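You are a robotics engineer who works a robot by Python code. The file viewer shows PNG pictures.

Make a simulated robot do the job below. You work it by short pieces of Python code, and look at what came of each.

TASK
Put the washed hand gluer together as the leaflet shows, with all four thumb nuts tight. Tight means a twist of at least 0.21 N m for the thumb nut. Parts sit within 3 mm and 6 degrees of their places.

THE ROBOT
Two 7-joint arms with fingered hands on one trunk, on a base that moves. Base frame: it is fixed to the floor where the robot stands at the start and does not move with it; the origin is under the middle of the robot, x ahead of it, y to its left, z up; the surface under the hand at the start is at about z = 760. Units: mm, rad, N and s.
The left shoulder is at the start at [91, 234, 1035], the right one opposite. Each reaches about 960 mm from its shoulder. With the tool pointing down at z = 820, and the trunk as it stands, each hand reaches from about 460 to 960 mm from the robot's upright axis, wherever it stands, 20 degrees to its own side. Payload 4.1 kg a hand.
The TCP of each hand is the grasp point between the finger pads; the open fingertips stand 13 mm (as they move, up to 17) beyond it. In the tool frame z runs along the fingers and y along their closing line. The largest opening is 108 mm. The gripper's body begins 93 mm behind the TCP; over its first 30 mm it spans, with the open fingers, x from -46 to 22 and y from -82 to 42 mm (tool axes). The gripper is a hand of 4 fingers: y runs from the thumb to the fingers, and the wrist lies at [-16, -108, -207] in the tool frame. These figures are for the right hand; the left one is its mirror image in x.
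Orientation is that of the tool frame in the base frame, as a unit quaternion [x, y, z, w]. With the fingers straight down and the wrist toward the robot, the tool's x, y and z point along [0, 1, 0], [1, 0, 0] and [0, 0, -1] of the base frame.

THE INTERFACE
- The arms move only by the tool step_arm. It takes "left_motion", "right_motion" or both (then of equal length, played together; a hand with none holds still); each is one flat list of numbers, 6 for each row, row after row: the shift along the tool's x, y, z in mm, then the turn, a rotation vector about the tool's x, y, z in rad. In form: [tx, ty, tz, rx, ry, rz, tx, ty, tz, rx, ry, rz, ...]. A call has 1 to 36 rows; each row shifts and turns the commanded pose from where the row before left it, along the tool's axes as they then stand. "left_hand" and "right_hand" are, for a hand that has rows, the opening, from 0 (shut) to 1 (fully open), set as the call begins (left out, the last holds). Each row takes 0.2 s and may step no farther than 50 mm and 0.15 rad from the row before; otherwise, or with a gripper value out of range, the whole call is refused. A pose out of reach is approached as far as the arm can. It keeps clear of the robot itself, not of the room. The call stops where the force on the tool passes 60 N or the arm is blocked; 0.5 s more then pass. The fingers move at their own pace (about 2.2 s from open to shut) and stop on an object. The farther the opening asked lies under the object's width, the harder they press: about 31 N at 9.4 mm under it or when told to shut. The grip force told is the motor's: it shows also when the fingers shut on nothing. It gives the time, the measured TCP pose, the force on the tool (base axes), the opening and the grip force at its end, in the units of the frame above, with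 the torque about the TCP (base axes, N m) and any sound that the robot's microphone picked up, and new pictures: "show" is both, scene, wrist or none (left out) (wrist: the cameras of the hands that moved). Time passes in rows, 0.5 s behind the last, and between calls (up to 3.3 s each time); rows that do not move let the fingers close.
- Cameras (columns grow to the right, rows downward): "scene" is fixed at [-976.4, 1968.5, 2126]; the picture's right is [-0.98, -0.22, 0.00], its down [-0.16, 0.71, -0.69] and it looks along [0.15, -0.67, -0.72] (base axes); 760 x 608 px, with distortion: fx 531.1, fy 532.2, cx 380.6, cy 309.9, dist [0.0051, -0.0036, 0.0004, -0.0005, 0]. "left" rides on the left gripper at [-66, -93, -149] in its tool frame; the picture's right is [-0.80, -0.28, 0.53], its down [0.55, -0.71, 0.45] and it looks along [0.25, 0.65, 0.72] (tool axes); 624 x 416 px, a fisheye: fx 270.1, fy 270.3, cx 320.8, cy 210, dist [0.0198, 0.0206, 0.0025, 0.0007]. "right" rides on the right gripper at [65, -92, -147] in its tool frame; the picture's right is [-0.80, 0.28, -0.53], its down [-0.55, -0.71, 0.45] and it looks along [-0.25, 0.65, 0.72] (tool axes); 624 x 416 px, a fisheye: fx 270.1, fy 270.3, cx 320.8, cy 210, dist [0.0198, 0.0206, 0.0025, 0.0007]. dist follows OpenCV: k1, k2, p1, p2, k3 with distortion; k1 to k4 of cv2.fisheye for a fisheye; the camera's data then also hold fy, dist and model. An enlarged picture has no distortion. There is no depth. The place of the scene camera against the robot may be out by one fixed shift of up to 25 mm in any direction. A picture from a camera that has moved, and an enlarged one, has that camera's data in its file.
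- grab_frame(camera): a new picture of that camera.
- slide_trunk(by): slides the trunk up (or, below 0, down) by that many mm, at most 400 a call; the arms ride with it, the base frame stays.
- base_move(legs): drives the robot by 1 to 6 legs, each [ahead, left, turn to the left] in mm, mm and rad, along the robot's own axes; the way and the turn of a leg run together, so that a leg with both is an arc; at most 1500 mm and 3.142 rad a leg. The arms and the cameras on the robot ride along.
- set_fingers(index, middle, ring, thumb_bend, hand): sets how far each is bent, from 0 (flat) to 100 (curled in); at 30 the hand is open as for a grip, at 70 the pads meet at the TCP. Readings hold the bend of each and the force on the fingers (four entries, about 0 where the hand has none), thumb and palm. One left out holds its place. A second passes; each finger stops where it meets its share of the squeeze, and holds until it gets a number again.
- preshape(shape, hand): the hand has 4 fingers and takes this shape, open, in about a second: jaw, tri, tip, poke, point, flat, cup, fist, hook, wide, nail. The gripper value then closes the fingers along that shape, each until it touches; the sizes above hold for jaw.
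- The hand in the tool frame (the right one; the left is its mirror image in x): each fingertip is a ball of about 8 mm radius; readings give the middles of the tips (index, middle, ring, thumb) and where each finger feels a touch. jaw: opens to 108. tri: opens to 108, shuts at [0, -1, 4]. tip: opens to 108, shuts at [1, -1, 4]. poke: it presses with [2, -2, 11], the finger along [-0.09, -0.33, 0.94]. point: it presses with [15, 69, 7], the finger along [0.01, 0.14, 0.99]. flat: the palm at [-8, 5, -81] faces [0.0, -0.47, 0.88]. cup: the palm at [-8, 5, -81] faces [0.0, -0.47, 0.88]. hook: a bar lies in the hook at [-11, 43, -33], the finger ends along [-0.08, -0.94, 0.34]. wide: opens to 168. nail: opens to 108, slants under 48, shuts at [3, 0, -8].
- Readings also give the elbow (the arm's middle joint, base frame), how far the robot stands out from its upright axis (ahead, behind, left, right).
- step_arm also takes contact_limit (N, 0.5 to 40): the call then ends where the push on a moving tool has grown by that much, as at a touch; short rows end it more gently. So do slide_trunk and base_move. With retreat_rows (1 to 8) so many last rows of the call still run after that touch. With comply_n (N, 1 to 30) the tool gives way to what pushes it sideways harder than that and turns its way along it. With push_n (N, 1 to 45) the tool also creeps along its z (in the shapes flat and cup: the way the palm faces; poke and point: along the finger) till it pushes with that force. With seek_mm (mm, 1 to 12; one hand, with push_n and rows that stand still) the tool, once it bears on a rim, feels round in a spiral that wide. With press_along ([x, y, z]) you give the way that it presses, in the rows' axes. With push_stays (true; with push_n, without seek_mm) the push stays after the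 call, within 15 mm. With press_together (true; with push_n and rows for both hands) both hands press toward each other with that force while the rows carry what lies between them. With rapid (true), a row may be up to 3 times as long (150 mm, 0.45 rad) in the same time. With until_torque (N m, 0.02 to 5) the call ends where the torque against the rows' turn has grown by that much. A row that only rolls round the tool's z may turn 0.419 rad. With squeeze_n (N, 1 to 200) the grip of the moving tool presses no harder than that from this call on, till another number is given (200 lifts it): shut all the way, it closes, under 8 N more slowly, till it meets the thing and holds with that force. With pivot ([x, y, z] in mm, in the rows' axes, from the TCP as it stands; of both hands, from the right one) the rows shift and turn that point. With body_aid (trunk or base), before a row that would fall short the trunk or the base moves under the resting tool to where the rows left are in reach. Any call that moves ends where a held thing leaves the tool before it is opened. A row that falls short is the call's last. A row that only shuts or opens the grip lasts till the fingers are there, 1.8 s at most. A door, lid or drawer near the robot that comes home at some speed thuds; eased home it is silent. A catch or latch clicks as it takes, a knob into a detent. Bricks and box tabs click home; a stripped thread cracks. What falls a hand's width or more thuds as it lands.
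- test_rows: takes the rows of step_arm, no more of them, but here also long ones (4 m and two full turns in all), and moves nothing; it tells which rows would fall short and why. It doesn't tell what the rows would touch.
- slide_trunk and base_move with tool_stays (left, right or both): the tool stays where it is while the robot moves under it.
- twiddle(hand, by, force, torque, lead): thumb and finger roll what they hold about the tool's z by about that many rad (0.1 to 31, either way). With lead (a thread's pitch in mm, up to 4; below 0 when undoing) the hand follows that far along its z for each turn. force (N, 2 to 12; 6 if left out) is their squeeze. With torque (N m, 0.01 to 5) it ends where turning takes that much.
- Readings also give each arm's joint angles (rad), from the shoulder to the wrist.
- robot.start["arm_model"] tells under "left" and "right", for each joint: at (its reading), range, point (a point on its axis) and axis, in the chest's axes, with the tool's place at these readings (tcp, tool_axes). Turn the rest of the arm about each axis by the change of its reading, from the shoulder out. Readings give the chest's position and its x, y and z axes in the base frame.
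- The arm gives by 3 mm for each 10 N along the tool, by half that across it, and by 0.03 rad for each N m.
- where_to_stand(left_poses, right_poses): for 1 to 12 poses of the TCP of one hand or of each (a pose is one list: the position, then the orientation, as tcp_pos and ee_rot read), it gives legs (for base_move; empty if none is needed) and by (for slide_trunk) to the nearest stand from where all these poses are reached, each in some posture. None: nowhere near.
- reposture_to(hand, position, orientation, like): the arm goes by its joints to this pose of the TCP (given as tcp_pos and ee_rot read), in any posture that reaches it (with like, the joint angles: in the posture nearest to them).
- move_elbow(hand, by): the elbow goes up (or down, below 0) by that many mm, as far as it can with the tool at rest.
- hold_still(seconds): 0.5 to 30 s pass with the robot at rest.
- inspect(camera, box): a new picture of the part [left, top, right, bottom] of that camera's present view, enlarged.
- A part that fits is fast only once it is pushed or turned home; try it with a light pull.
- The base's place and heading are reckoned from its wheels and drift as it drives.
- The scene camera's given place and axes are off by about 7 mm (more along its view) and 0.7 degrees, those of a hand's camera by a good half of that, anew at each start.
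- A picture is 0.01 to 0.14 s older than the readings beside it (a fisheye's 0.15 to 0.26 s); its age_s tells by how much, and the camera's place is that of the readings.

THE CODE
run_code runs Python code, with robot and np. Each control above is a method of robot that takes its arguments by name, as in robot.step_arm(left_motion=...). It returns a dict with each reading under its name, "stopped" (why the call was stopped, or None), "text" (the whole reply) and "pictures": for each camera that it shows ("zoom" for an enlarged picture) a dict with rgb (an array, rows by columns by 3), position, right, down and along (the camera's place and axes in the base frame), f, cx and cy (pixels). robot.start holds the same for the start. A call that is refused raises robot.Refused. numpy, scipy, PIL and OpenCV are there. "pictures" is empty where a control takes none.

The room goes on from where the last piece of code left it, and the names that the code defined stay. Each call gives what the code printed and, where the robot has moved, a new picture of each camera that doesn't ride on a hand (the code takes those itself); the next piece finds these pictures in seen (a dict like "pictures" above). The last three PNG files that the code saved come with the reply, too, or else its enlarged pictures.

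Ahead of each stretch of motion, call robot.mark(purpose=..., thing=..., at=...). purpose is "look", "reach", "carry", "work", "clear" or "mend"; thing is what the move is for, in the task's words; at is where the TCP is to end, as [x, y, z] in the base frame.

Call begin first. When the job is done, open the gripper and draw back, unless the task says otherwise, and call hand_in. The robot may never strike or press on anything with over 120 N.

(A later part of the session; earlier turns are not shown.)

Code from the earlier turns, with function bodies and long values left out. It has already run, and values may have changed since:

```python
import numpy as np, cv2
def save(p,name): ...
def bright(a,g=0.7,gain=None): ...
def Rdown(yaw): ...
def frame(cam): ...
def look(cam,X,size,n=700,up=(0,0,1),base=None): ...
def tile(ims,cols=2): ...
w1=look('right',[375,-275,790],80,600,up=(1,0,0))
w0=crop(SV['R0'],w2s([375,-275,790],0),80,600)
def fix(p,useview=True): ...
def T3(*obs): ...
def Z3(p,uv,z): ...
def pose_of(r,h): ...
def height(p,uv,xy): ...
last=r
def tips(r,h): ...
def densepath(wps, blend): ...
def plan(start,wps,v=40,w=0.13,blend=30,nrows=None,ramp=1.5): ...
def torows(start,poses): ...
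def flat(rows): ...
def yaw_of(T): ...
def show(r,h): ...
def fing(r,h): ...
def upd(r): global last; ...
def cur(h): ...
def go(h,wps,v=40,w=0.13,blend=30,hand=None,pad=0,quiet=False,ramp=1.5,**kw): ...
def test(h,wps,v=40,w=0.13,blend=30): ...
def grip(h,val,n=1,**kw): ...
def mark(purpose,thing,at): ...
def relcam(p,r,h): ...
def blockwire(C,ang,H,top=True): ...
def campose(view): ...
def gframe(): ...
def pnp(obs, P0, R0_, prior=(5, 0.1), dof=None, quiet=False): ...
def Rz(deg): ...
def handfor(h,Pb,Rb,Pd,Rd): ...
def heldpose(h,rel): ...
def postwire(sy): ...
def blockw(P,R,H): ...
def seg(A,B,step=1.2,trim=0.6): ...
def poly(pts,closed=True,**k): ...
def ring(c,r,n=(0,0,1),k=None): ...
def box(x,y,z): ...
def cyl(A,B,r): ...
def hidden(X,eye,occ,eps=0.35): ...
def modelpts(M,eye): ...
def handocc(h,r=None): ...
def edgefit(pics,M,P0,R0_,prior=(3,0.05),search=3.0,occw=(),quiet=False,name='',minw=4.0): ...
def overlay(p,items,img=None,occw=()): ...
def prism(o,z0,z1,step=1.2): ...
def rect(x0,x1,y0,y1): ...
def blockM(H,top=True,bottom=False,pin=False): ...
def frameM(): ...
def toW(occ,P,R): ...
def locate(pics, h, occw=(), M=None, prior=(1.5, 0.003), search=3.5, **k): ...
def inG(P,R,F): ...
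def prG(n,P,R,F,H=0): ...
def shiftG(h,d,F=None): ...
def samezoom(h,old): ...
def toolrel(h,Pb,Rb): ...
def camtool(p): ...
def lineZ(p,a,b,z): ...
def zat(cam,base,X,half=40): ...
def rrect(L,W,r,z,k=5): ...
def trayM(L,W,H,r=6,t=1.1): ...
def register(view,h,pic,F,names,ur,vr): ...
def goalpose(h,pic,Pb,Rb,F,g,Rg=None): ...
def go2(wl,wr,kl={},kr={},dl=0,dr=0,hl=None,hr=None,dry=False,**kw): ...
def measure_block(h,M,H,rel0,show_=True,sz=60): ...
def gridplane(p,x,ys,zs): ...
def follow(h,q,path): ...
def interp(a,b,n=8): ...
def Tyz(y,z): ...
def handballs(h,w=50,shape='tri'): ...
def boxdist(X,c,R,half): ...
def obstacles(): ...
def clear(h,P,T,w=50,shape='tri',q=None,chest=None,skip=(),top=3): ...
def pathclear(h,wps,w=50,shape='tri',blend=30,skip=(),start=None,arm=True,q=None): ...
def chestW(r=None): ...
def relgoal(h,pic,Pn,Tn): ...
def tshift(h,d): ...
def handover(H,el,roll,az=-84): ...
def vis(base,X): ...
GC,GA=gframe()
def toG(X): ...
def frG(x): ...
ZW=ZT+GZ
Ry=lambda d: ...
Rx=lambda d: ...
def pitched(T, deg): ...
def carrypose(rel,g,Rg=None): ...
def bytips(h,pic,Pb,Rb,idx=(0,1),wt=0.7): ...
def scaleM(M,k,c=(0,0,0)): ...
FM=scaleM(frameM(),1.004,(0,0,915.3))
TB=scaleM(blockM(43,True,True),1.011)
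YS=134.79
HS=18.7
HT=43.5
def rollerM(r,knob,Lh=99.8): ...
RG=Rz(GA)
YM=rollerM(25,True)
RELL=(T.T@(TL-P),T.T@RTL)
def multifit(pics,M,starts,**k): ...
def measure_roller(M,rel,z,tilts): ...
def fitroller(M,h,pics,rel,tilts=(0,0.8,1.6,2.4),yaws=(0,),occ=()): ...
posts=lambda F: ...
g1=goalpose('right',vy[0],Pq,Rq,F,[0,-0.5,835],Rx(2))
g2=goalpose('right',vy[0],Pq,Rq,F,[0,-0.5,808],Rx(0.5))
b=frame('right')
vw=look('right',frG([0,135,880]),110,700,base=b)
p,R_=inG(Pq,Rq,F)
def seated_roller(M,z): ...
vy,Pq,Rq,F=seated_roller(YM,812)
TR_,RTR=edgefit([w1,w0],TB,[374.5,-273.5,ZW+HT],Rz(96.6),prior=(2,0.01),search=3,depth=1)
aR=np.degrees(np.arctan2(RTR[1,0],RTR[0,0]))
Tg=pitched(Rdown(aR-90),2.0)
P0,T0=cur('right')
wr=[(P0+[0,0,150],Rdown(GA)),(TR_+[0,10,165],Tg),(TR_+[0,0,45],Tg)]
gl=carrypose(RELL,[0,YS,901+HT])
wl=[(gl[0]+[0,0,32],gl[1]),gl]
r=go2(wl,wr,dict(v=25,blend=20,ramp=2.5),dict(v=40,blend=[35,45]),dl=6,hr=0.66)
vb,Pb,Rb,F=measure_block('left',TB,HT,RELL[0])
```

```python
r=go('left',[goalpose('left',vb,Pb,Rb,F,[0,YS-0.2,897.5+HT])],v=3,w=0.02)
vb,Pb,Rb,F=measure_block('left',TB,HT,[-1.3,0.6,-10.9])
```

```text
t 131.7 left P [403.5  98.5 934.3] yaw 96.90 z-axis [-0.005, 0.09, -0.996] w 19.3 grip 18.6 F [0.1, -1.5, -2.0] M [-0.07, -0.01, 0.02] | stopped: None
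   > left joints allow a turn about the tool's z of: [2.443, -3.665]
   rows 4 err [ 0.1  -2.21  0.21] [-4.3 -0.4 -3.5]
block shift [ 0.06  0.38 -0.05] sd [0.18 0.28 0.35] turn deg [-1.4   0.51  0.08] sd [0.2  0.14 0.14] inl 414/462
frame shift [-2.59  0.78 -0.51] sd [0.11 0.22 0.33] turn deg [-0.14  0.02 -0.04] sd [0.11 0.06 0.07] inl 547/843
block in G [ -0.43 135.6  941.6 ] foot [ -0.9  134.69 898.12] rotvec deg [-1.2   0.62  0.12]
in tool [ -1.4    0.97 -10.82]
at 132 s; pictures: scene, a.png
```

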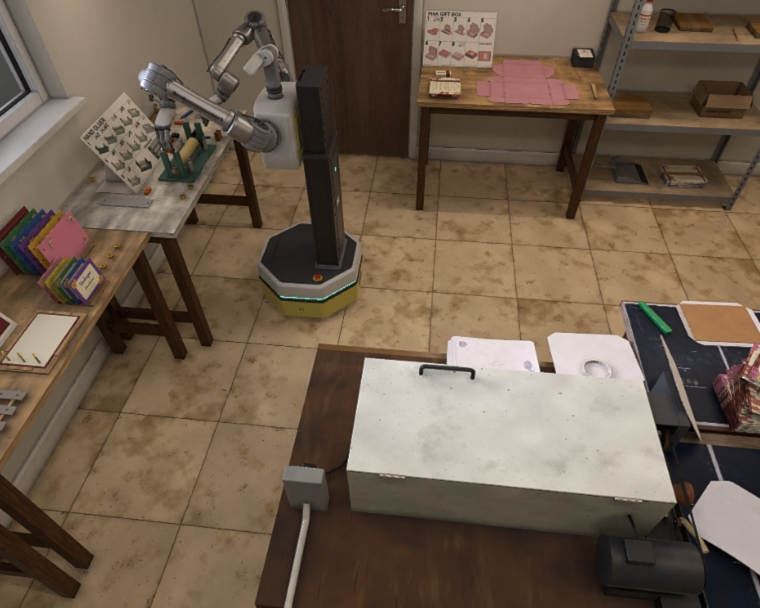

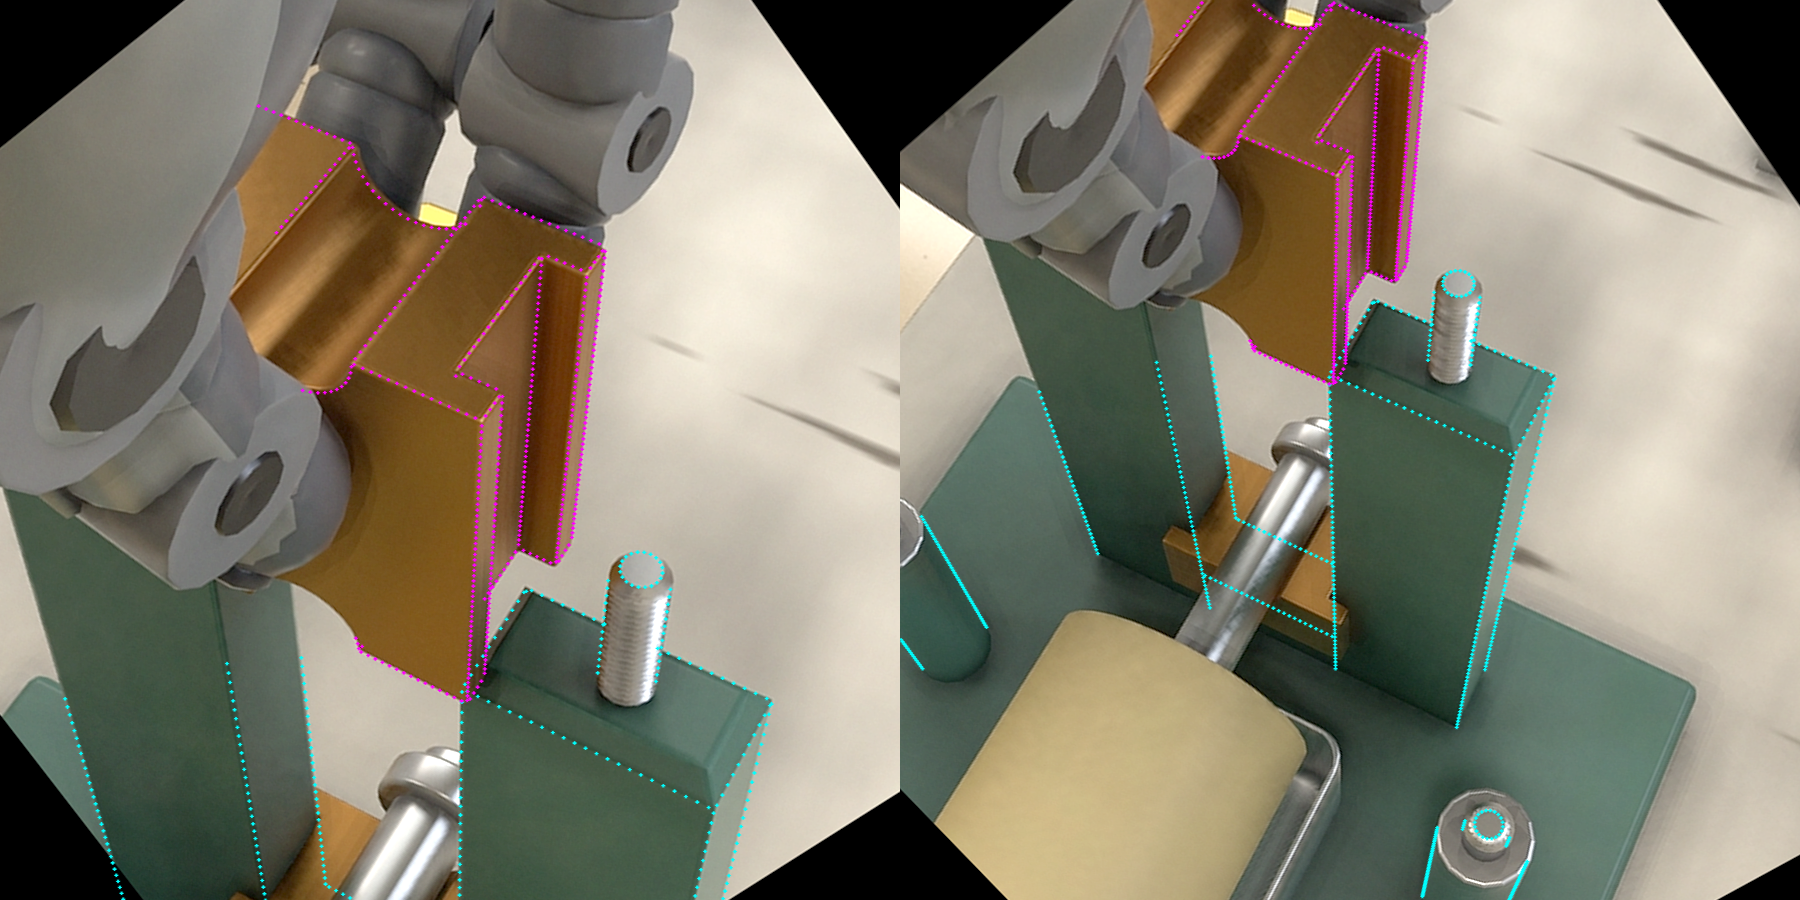

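```python
import os,time
import inspect as _i,types,dis
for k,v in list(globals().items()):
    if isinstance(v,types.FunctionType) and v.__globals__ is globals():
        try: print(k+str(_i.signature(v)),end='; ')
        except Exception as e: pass
print()
print(last['text'])
```

```text
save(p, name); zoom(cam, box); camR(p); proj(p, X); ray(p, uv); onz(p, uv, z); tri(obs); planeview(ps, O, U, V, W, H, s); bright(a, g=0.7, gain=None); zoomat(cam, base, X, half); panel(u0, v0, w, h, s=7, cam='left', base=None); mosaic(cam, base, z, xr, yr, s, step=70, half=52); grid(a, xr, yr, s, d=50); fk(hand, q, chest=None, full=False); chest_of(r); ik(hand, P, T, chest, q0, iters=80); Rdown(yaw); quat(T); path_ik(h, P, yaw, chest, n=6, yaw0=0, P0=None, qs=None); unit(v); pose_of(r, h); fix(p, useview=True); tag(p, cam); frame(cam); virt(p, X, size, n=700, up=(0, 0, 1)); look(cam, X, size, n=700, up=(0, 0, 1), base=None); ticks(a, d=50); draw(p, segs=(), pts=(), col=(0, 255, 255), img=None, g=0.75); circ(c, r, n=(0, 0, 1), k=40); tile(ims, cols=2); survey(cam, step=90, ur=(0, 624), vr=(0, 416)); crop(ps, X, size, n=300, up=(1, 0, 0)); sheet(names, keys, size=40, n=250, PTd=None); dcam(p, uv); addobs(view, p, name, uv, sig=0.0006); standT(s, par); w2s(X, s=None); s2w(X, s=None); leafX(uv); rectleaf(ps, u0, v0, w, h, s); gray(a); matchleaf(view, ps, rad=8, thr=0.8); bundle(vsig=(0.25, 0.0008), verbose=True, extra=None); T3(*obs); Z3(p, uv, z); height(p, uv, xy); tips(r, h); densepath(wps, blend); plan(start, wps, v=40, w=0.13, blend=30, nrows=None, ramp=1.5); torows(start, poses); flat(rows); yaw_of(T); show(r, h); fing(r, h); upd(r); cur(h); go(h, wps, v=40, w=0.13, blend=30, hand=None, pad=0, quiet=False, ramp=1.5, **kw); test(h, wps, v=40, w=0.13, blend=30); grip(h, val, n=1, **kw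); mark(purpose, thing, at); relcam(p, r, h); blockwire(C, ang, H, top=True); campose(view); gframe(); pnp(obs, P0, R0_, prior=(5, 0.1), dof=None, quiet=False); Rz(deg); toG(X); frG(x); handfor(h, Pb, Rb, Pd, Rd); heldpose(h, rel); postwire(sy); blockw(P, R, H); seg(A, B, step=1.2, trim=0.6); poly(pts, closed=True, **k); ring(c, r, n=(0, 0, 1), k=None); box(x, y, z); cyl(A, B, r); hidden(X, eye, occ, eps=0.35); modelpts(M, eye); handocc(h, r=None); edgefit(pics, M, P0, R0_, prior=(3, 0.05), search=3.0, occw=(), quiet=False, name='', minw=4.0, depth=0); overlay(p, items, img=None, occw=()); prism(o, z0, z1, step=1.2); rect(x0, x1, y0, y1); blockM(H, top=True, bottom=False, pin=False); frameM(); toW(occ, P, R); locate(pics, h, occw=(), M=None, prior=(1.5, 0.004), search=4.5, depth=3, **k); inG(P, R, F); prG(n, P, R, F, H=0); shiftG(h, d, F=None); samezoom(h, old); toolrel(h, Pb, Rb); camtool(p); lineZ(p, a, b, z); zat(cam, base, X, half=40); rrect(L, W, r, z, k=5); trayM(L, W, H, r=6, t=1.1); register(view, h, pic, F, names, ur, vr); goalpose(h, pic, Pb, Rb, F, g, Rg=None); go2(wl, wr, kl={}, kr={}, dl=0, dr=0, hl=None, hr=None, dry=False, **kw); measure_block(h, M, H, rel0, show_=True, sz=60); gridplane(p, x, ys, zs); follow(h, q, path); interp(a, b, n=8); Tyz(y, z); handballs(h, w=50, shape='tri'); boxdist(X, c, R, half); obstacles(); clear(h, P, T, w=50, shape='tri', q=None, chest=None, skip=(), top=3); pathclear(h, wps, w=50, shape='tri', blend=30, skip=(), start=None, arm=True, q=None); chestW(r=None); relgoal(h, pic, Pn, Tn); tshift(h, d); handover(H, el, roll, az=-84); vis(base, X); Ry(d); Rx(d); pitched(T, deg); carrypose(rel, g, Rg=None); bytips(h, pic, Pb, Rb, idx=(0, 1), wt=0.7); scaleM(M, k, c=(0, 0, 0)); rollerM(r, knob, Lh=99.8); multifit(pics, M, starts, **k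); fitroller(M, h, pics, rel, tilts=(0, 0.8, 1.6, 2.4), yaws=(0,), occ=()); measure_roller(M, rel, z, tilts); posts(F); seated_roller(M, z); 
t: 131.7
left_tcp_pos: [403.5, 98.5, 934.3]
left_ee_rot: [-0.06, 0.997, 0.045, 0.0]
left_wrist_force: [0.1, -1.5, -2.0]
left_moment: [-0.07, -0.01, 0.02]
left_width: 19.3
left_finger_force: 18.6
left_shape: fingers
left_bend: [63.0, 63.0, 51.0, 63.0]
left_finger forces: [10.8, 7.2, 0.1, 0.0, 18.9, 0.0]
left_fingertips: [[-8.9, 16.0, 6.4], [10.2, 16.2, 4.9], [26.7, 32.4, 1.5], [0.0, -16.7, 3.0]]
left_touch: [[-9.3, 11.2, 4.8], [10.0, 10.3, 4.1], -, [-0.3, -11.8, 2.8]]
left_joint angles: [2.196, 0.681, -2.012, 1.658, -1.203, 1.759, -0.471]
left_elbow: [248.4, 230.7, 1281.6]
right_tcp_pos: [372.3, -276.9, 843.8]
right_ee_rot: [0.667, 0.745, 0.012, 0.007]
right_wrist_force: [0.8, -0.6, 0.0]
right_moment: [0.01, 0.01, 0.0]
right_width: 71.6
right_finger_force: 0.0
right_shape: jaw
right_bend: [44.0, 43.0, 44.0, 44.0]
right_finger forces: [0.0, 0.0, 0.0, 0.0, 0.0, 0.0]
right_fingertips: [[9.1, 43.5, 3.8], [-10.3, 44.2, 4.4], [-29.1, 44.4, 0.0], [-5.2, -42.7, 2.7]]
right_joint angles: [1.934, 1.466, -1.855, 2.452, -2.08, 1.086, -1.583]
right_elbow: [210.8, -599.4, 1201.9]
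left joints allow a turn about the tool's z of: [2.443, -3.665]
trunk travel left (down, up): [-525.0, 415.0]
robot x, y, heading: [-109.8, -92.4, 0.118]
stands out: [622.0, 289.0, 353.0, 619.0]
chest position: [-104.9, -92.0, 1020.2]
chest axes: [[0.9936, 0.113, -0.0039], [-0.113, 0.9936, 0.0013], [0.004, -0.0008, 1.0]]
at 132 s; pictures: none, as the robot has not moved
```

```python
pl=frame('left'); pr=frame('right')
save(cv2.resize(bright(pl),None,fx=1.6,fy=1.6,interpolation=cv2.INTER_CUBIC),'a.png'); save(cv2.resize(bright(pr),None,fx=1.6,fy=1.6,interpolation=cv2.INTER_CUBIC),'b.png')
ps=frame('scene'); save(ps,'c.png')
```

```text
at 132 s; pictures: a.png, b.png, c.png
```

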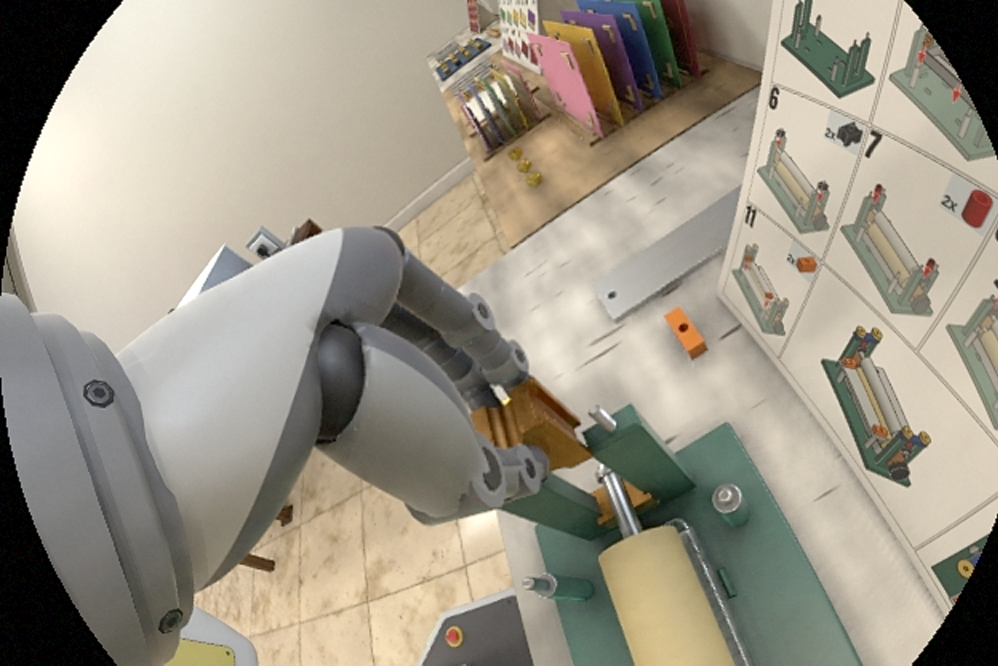

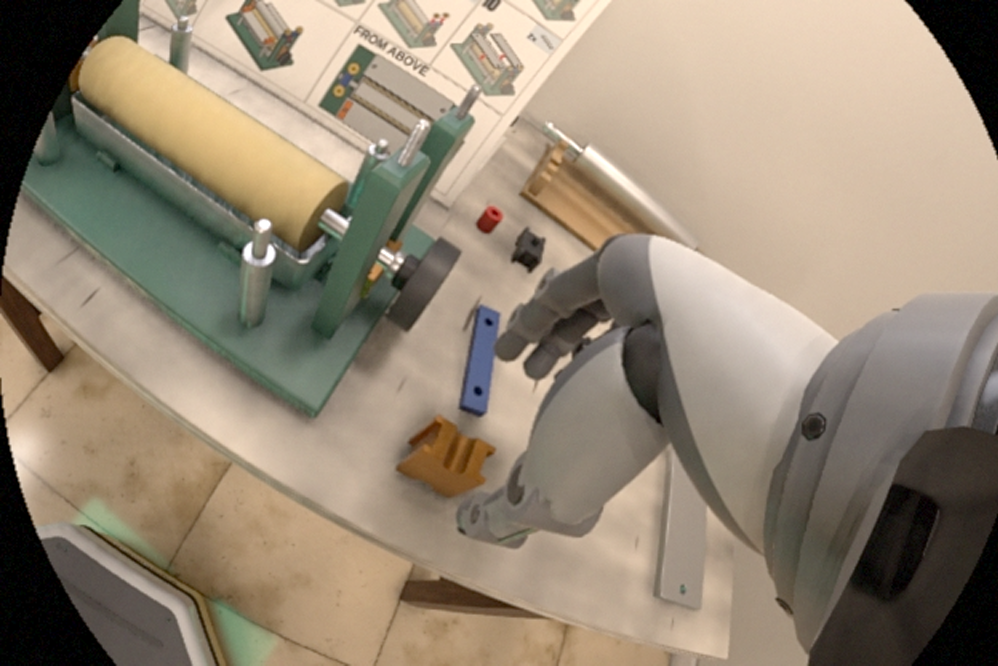

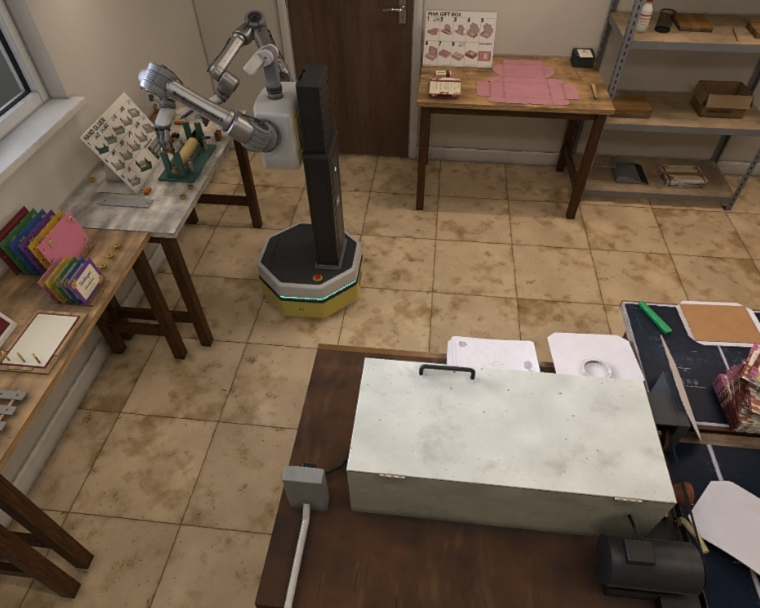

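```python
vb,Pb,Rb,F=measure_block('left',TB,HT,[-1.4,0.97,-10.8][:2]+[-10.8])
print(HT,YS,HS)
```

```text
block shift [-0.02  0.06 -0.06] sd [0.18 0.28 0.35] turn deg [-1.45  0.46  0.02] sd [0.21 0.14 0.14] inl 402/462
frame shift [-2.56  0.75 -0.52] sd [0.11 0.22 0.33] turn deg [-0.11  0.04 -0.02] sd [0.11 0.06 0.07] inl 555/841
block in G [ -0.47 135.71 941.54] foot [ -0.9  134.73 898.05] rotvec deg [-1.28  0.56  0.05]
in tool [ -1.39   1.03 -10.73]
43.5 134.79 18.7
at 132 s; pictures: a.png
```

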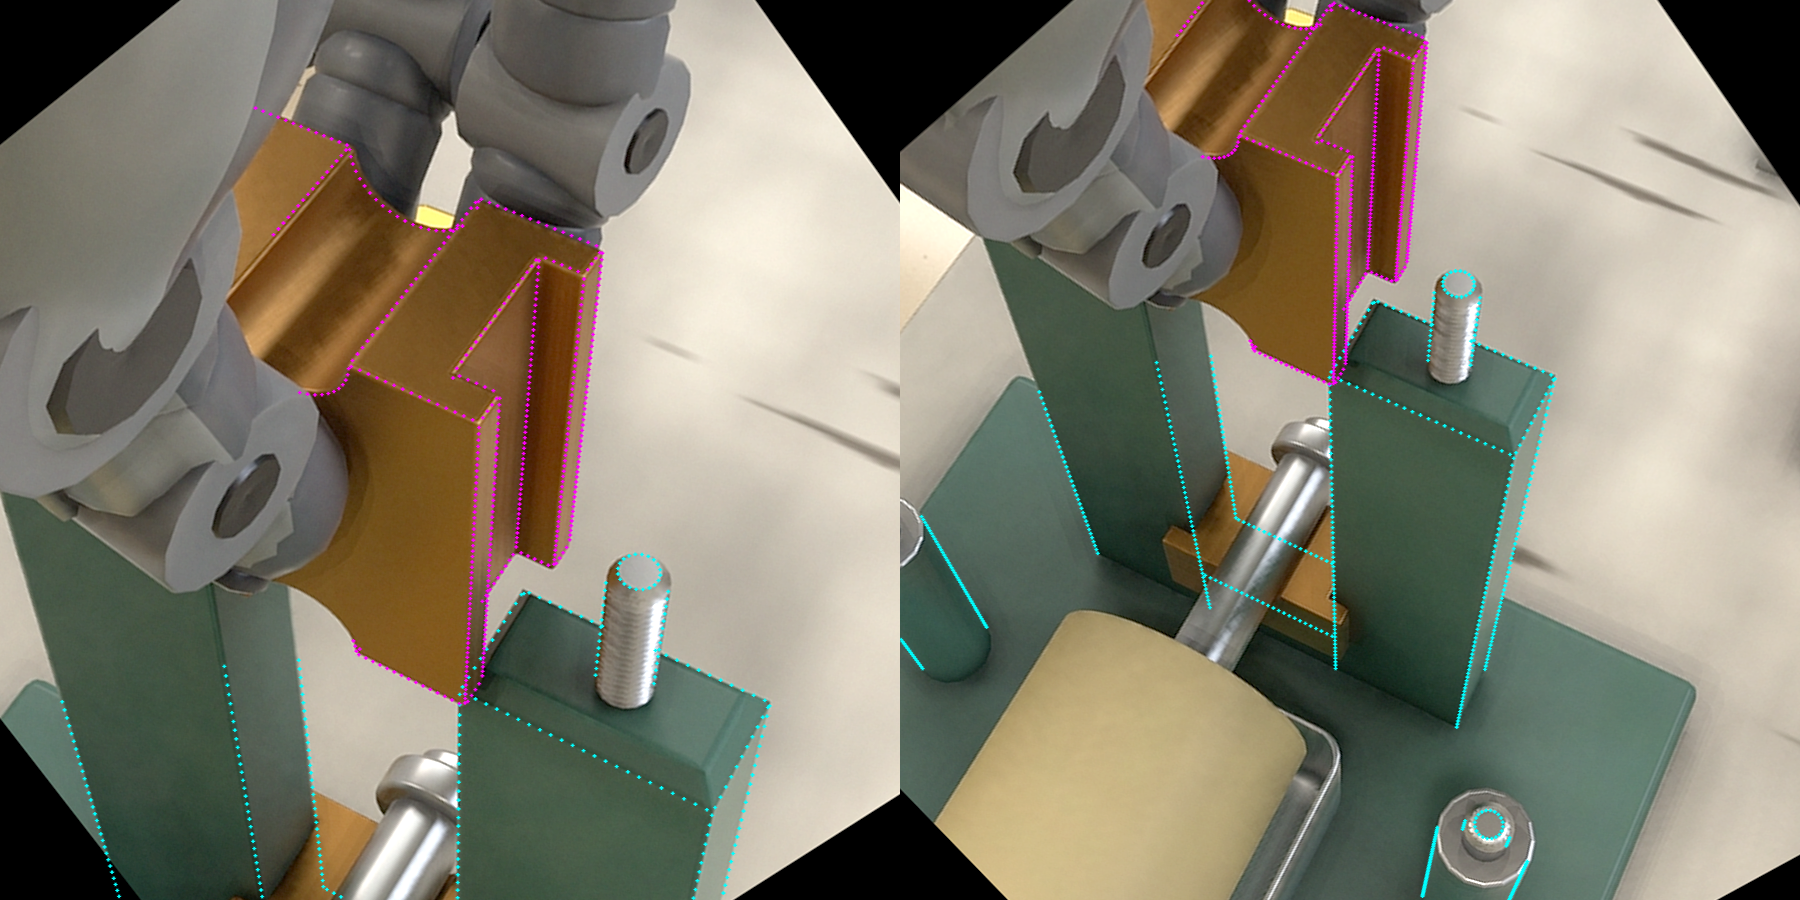

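```python
g1=goalpose('left',vb,Pb,Rb,F,[0,YS,896.5+HT]); g2=goalpose('left',vb,Pb,Rb,F,[0,YS,810+HT])
mark('carry','tall brown block',g2[0])
r=go('left',[g1,g2],v=5,blend=1,contact_limit=7); fing(r,'left')
print(toG(cur('left')[0]))
```

```text
t 132.9 left P [404.3  98.4 931.8] yaw 97.07 z-axis [0.007, 0.112, -0.994] w 19.3 grip 19.3 F [0.3, -2.7, -0.6] M [-0.11, -0.02, 0.03] | stopped: stopped in row 3 (left hand): the force on the tool changed by as much as was asked; the commanded pose now lies on the row's line, as far along as the tool got
   > left joints allow a turn about the tool's z of: [2.443, -3.665]
   > stopped in row 3 (left hand): the force on the tool changed by as much as was asked; the commanded pose now lies on the row's line, as far along as the tool got
   rows 19 err [ 0.16  0.92 85.55] [-0.6 -5.4  2.1]
   tips [[-10.0, 16.0, 6.0], [10.2, 16.2, 4.9], [26.7, 32.4, 1.5], [0.0, -16.7, 3.0]] ff [11.1, 7.1, 0.0, 0.0, 20.6, 0.1] bend [62.0, 63.0, 51.0, 63.0] q [2.196, 0.665, -2.016, 1.658, -1.215, 1.763, -0.45]
[ -0.78 136.33 927.27]
at 133 s; pictures: scene
```

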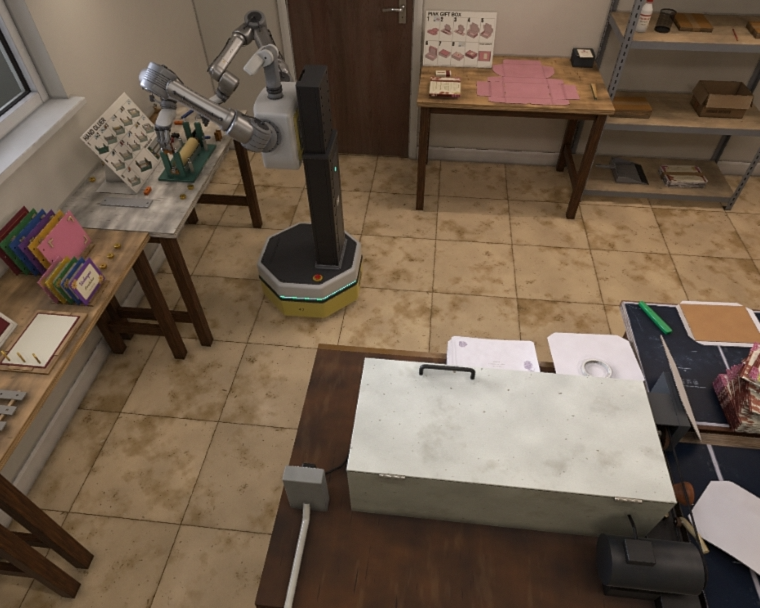

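```python
vb,Pb,Rb,F=measure_block('left',TB,HT,[-1.4,0.97,-10.8])
vz=look('left',frG([14,134,895]),35,900)
save(tile([bright(vz),overlay(vz,[(FM,)+F,(TB,Pb,Rb)])]),'b.png')
```

```text
block shift [-0.66  2.92 -1.96] sd [0.27 0.43 0.55] turn deg [-0.54  0.08 -1.65] sd [0.31 0.16 0.19] inl 244/473
frame shift [-2.7  -0.38 -1.23] sd [0.11 0.22 0.33] turn deg [-0.05  0.1  -0.03] sd [0.11 0.06 0.07] inl 536/801
block in G [  0.76 137.65 936.8 ] foot [  0.73 137.27 893.3 ] rotvec deg [-0.49  0.04 -1.63]
in tool [-1.06  3.71 -8.53]
at 133 s; pictures: a.png, b.png
```

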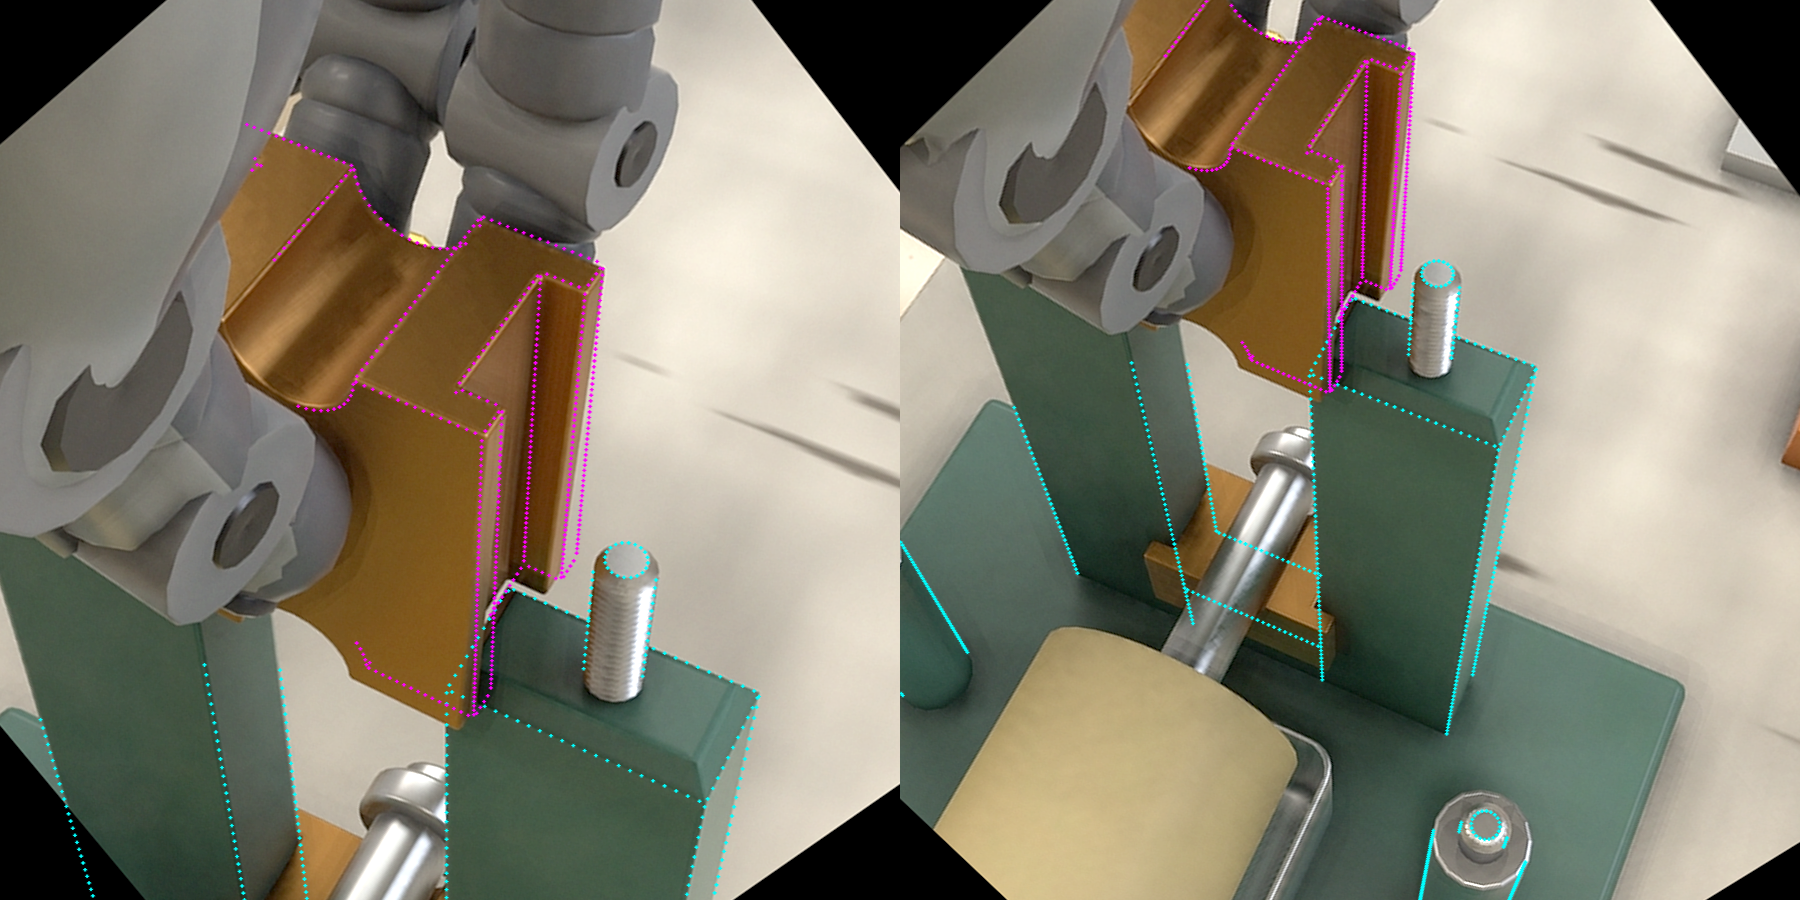

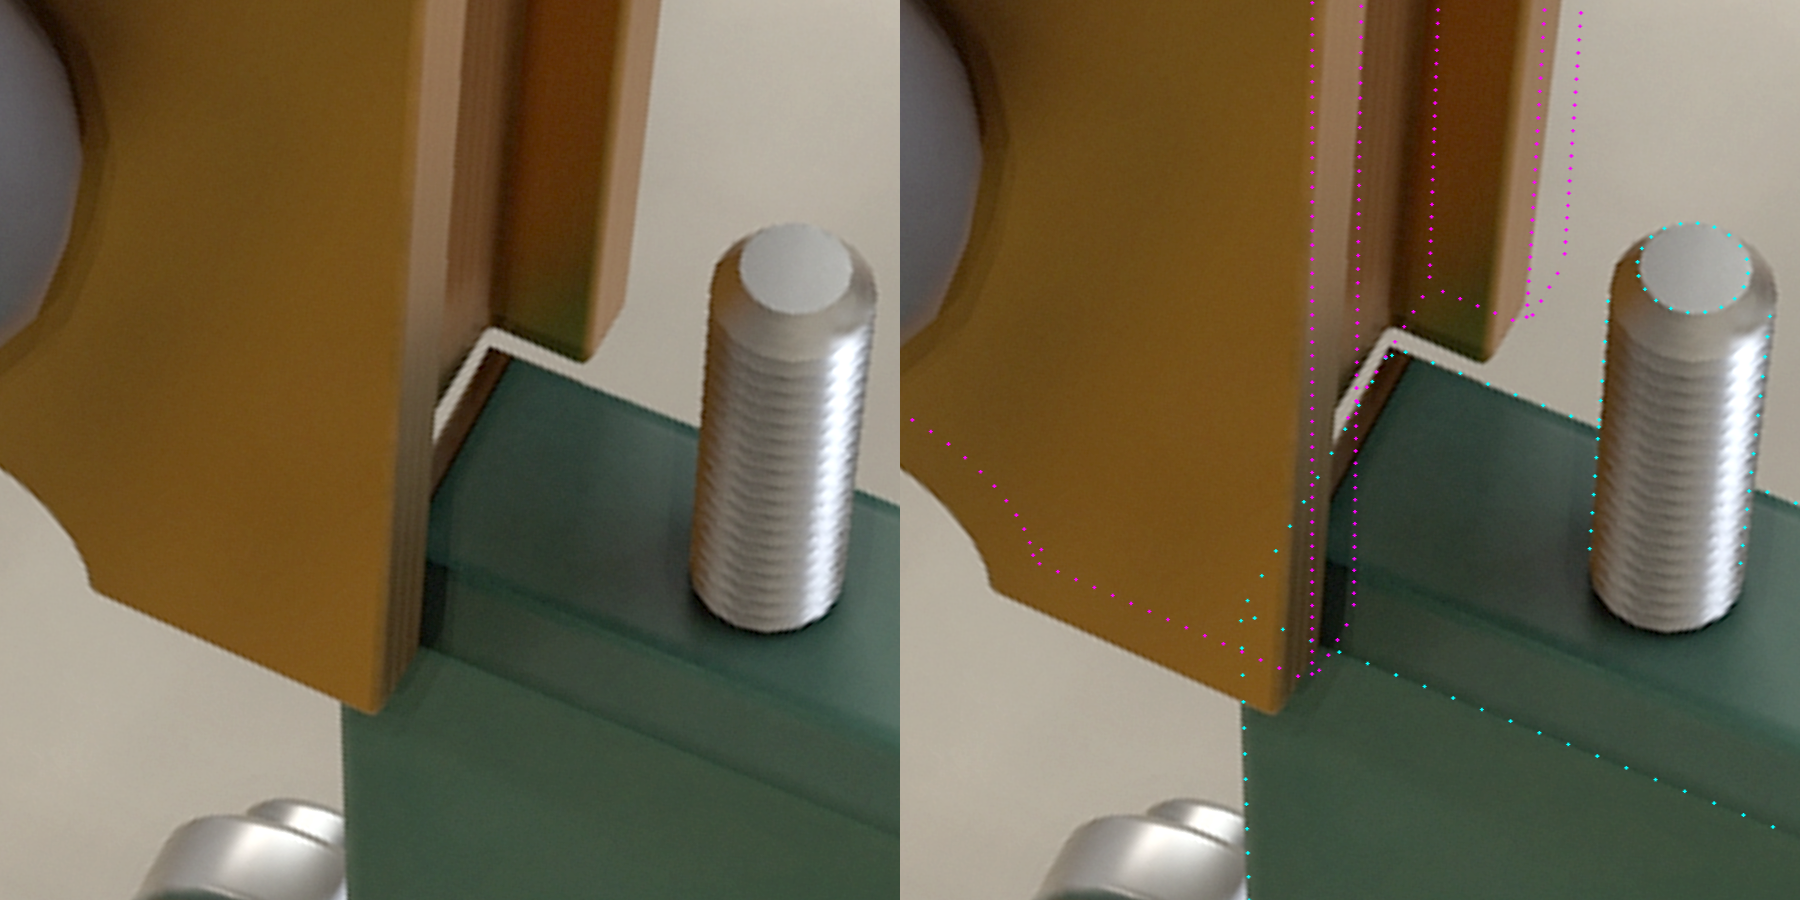

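```python
def measure_block2(h,M,H,rel0,sz=60,tx=(-6,-3,0,3,6),ty=(0,),Rg=None):
    P,T=cur(h); vb=look(h,P+T@(np.array(rel0)+[(-6 if h=='left' else 6),0,H/2+3]),sz+H-18,900); vw=look(h,P+T@[(-15 if h=='left' else 15),-10,65],140,900)
    P,T=camtool(vb); R0_=Rz(GA) if Rg is None else Rz(GA)@Rg
    Pb,Rb=multifit(vb,M,[(P+T@np.array(rel0),R0_@Rx(a)@Ry(b)) for a in tx for b in ty],occw=handocc(h),prior=(1.5,0.04),search=3,depth=1)
    F=locate([vw,vb],h,occw=[cyl(Pb-Rb[:,0]*18-[0,0,z],Pb+Rb[:,0]*18-[0,0,z],13) for z in np.arange(8,H,12)])
    prG('block',Pb,Rb,F,H); print('in tool',np.round(T.T@(Pb-P),2))
    save(tile([overlay(p,[(FM,)+F,(M,Pb,Rb)],occw=handocc(h)) for p in (vb,vw)]),'a.png')
    return vb,Pb,Rb,F
vb,Pb,Rb,F=measure_block2('left',TB,HT,[-1.4,0.97,-10.8],ty=(-2,0,2))
```

```text
best inliers 409/465
frame shift [-2.7  -0.37 -1.24] sd [0.11 0.23 0.34] turn deg [-0.05  0.09 -0.03] sd [0.11 0.06 0.07] inl 532/801
block in G [  1.81 135.55 939.47] foot [  0.67 133.58 896.03] rotvec deg [-2.6   1.49 -0.49]
in tool [ -2.13   1.91 -11.38]
at 133 s; pictures: a.png
```

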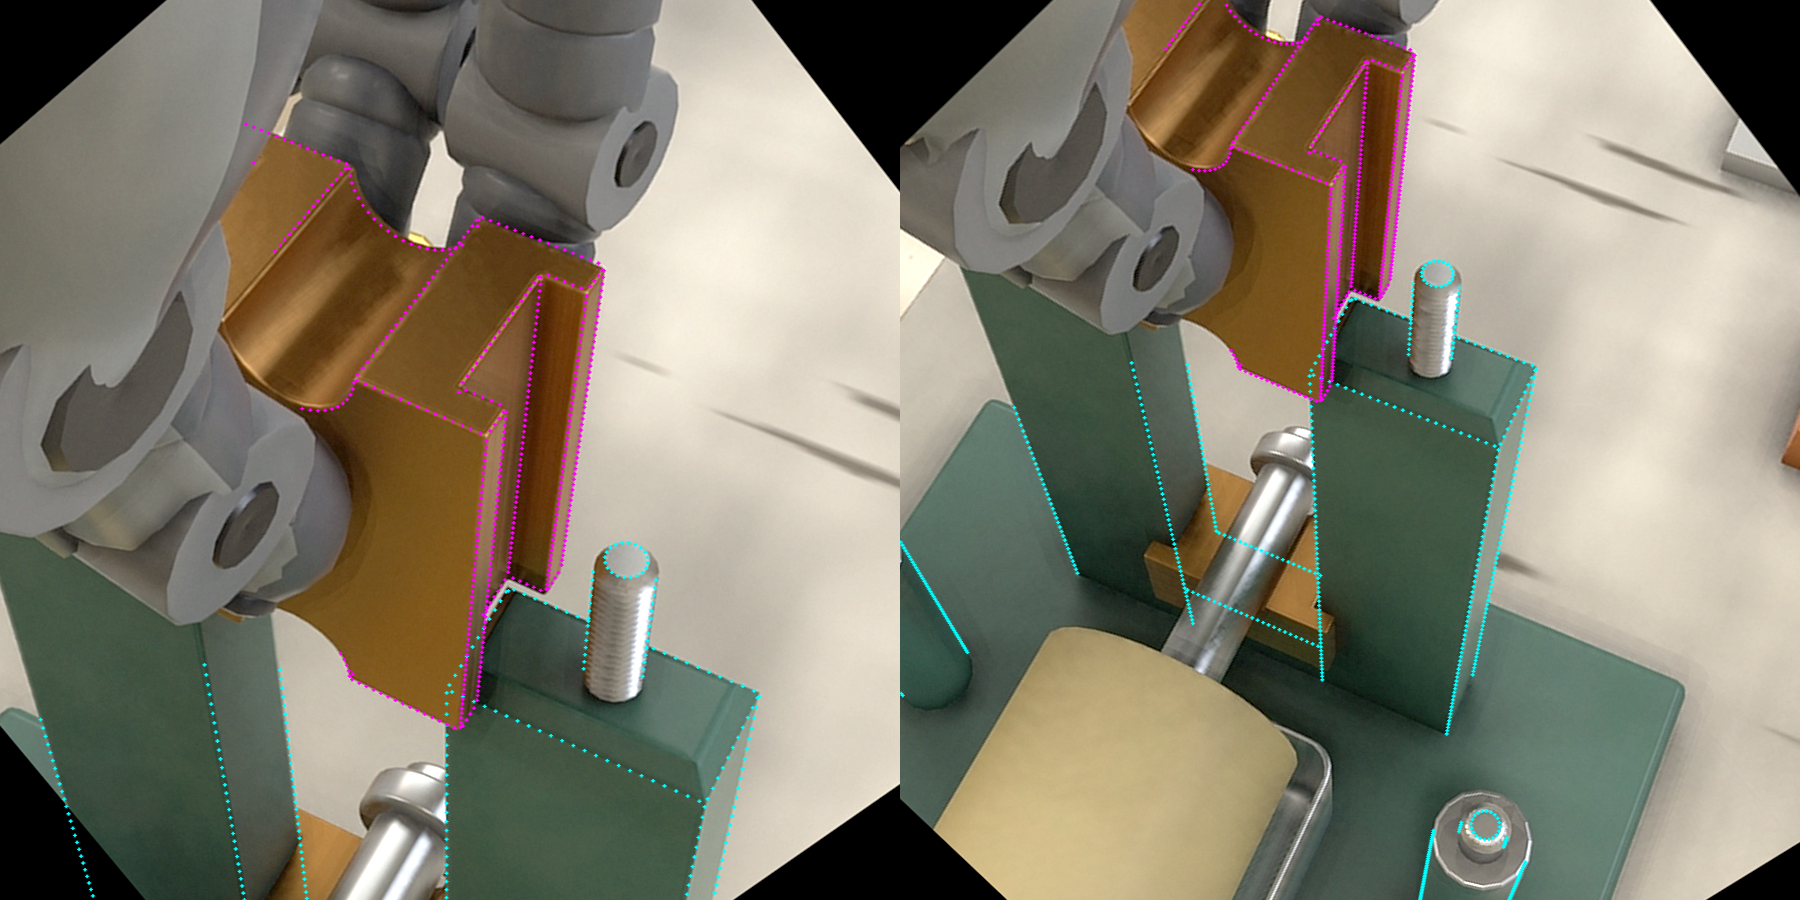

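```python
g1=goalpose('left',vb,Pb,Rb,F,[0,YS,896.6+HT])
print(toG(g1[0])-toG(cur('left')[0]))
mark('carry','tall brown block',g1[0])
r=go('left',[g1],v=3,w=0.03,pad=1,contact_limit=5); fing(r,'left')
vb,Pb,Rb,F=measure_block2('left',TB,HT,[-2.1,1.9,-11.4],tx=(-2,0,2))
```

```text
[-1.5  -0.25  0.57]
t 134.2 left P [401.4  98.1 931.6] yaw 97.93 z-axis [0.025, 0.162, -0.987] w 19.3 grip 20.1 F [1.3, -4.9, -0.1] M [-0.19, -0.05, 0.04] | stopped: None
   > left joints allow a turn about the tool's z of: [2.443, -3.665]
   rows 5 err [-1.43  0.11 -0.77] [1.6 1.3 3. ]
   tips [[-10.0, 16.0, 6.0], [10.2, 16.2, 4.9], [26.7, 32.4, 1.5], [0.0, -16.7, 3.0]] ff [11.0, 6.8, 0.1, 0.0, 22.0, 0.0] bend [62.0, 63.0, 51.0, 63.0] q [2.206, 0.635, -2.028, 1.662, -1.222, 1.782, -0.412]
best inliers 414/504
frame shift [-1.37  1.19  0.1 ] sd [0.09 0.22 0.31] turn deg [-0.03  0.03 -0.01] sd [0.11 0.05 0.07] inl 526/769
block in G [ -1.12 135.72 939.33] foot [ -0.26 134.31 895.86] rotvec deg [-1.87 -1.12  0.92]
in tool [ -1.81   2.7  -10.81]
at 134 s; pictures: scene, a.png
```

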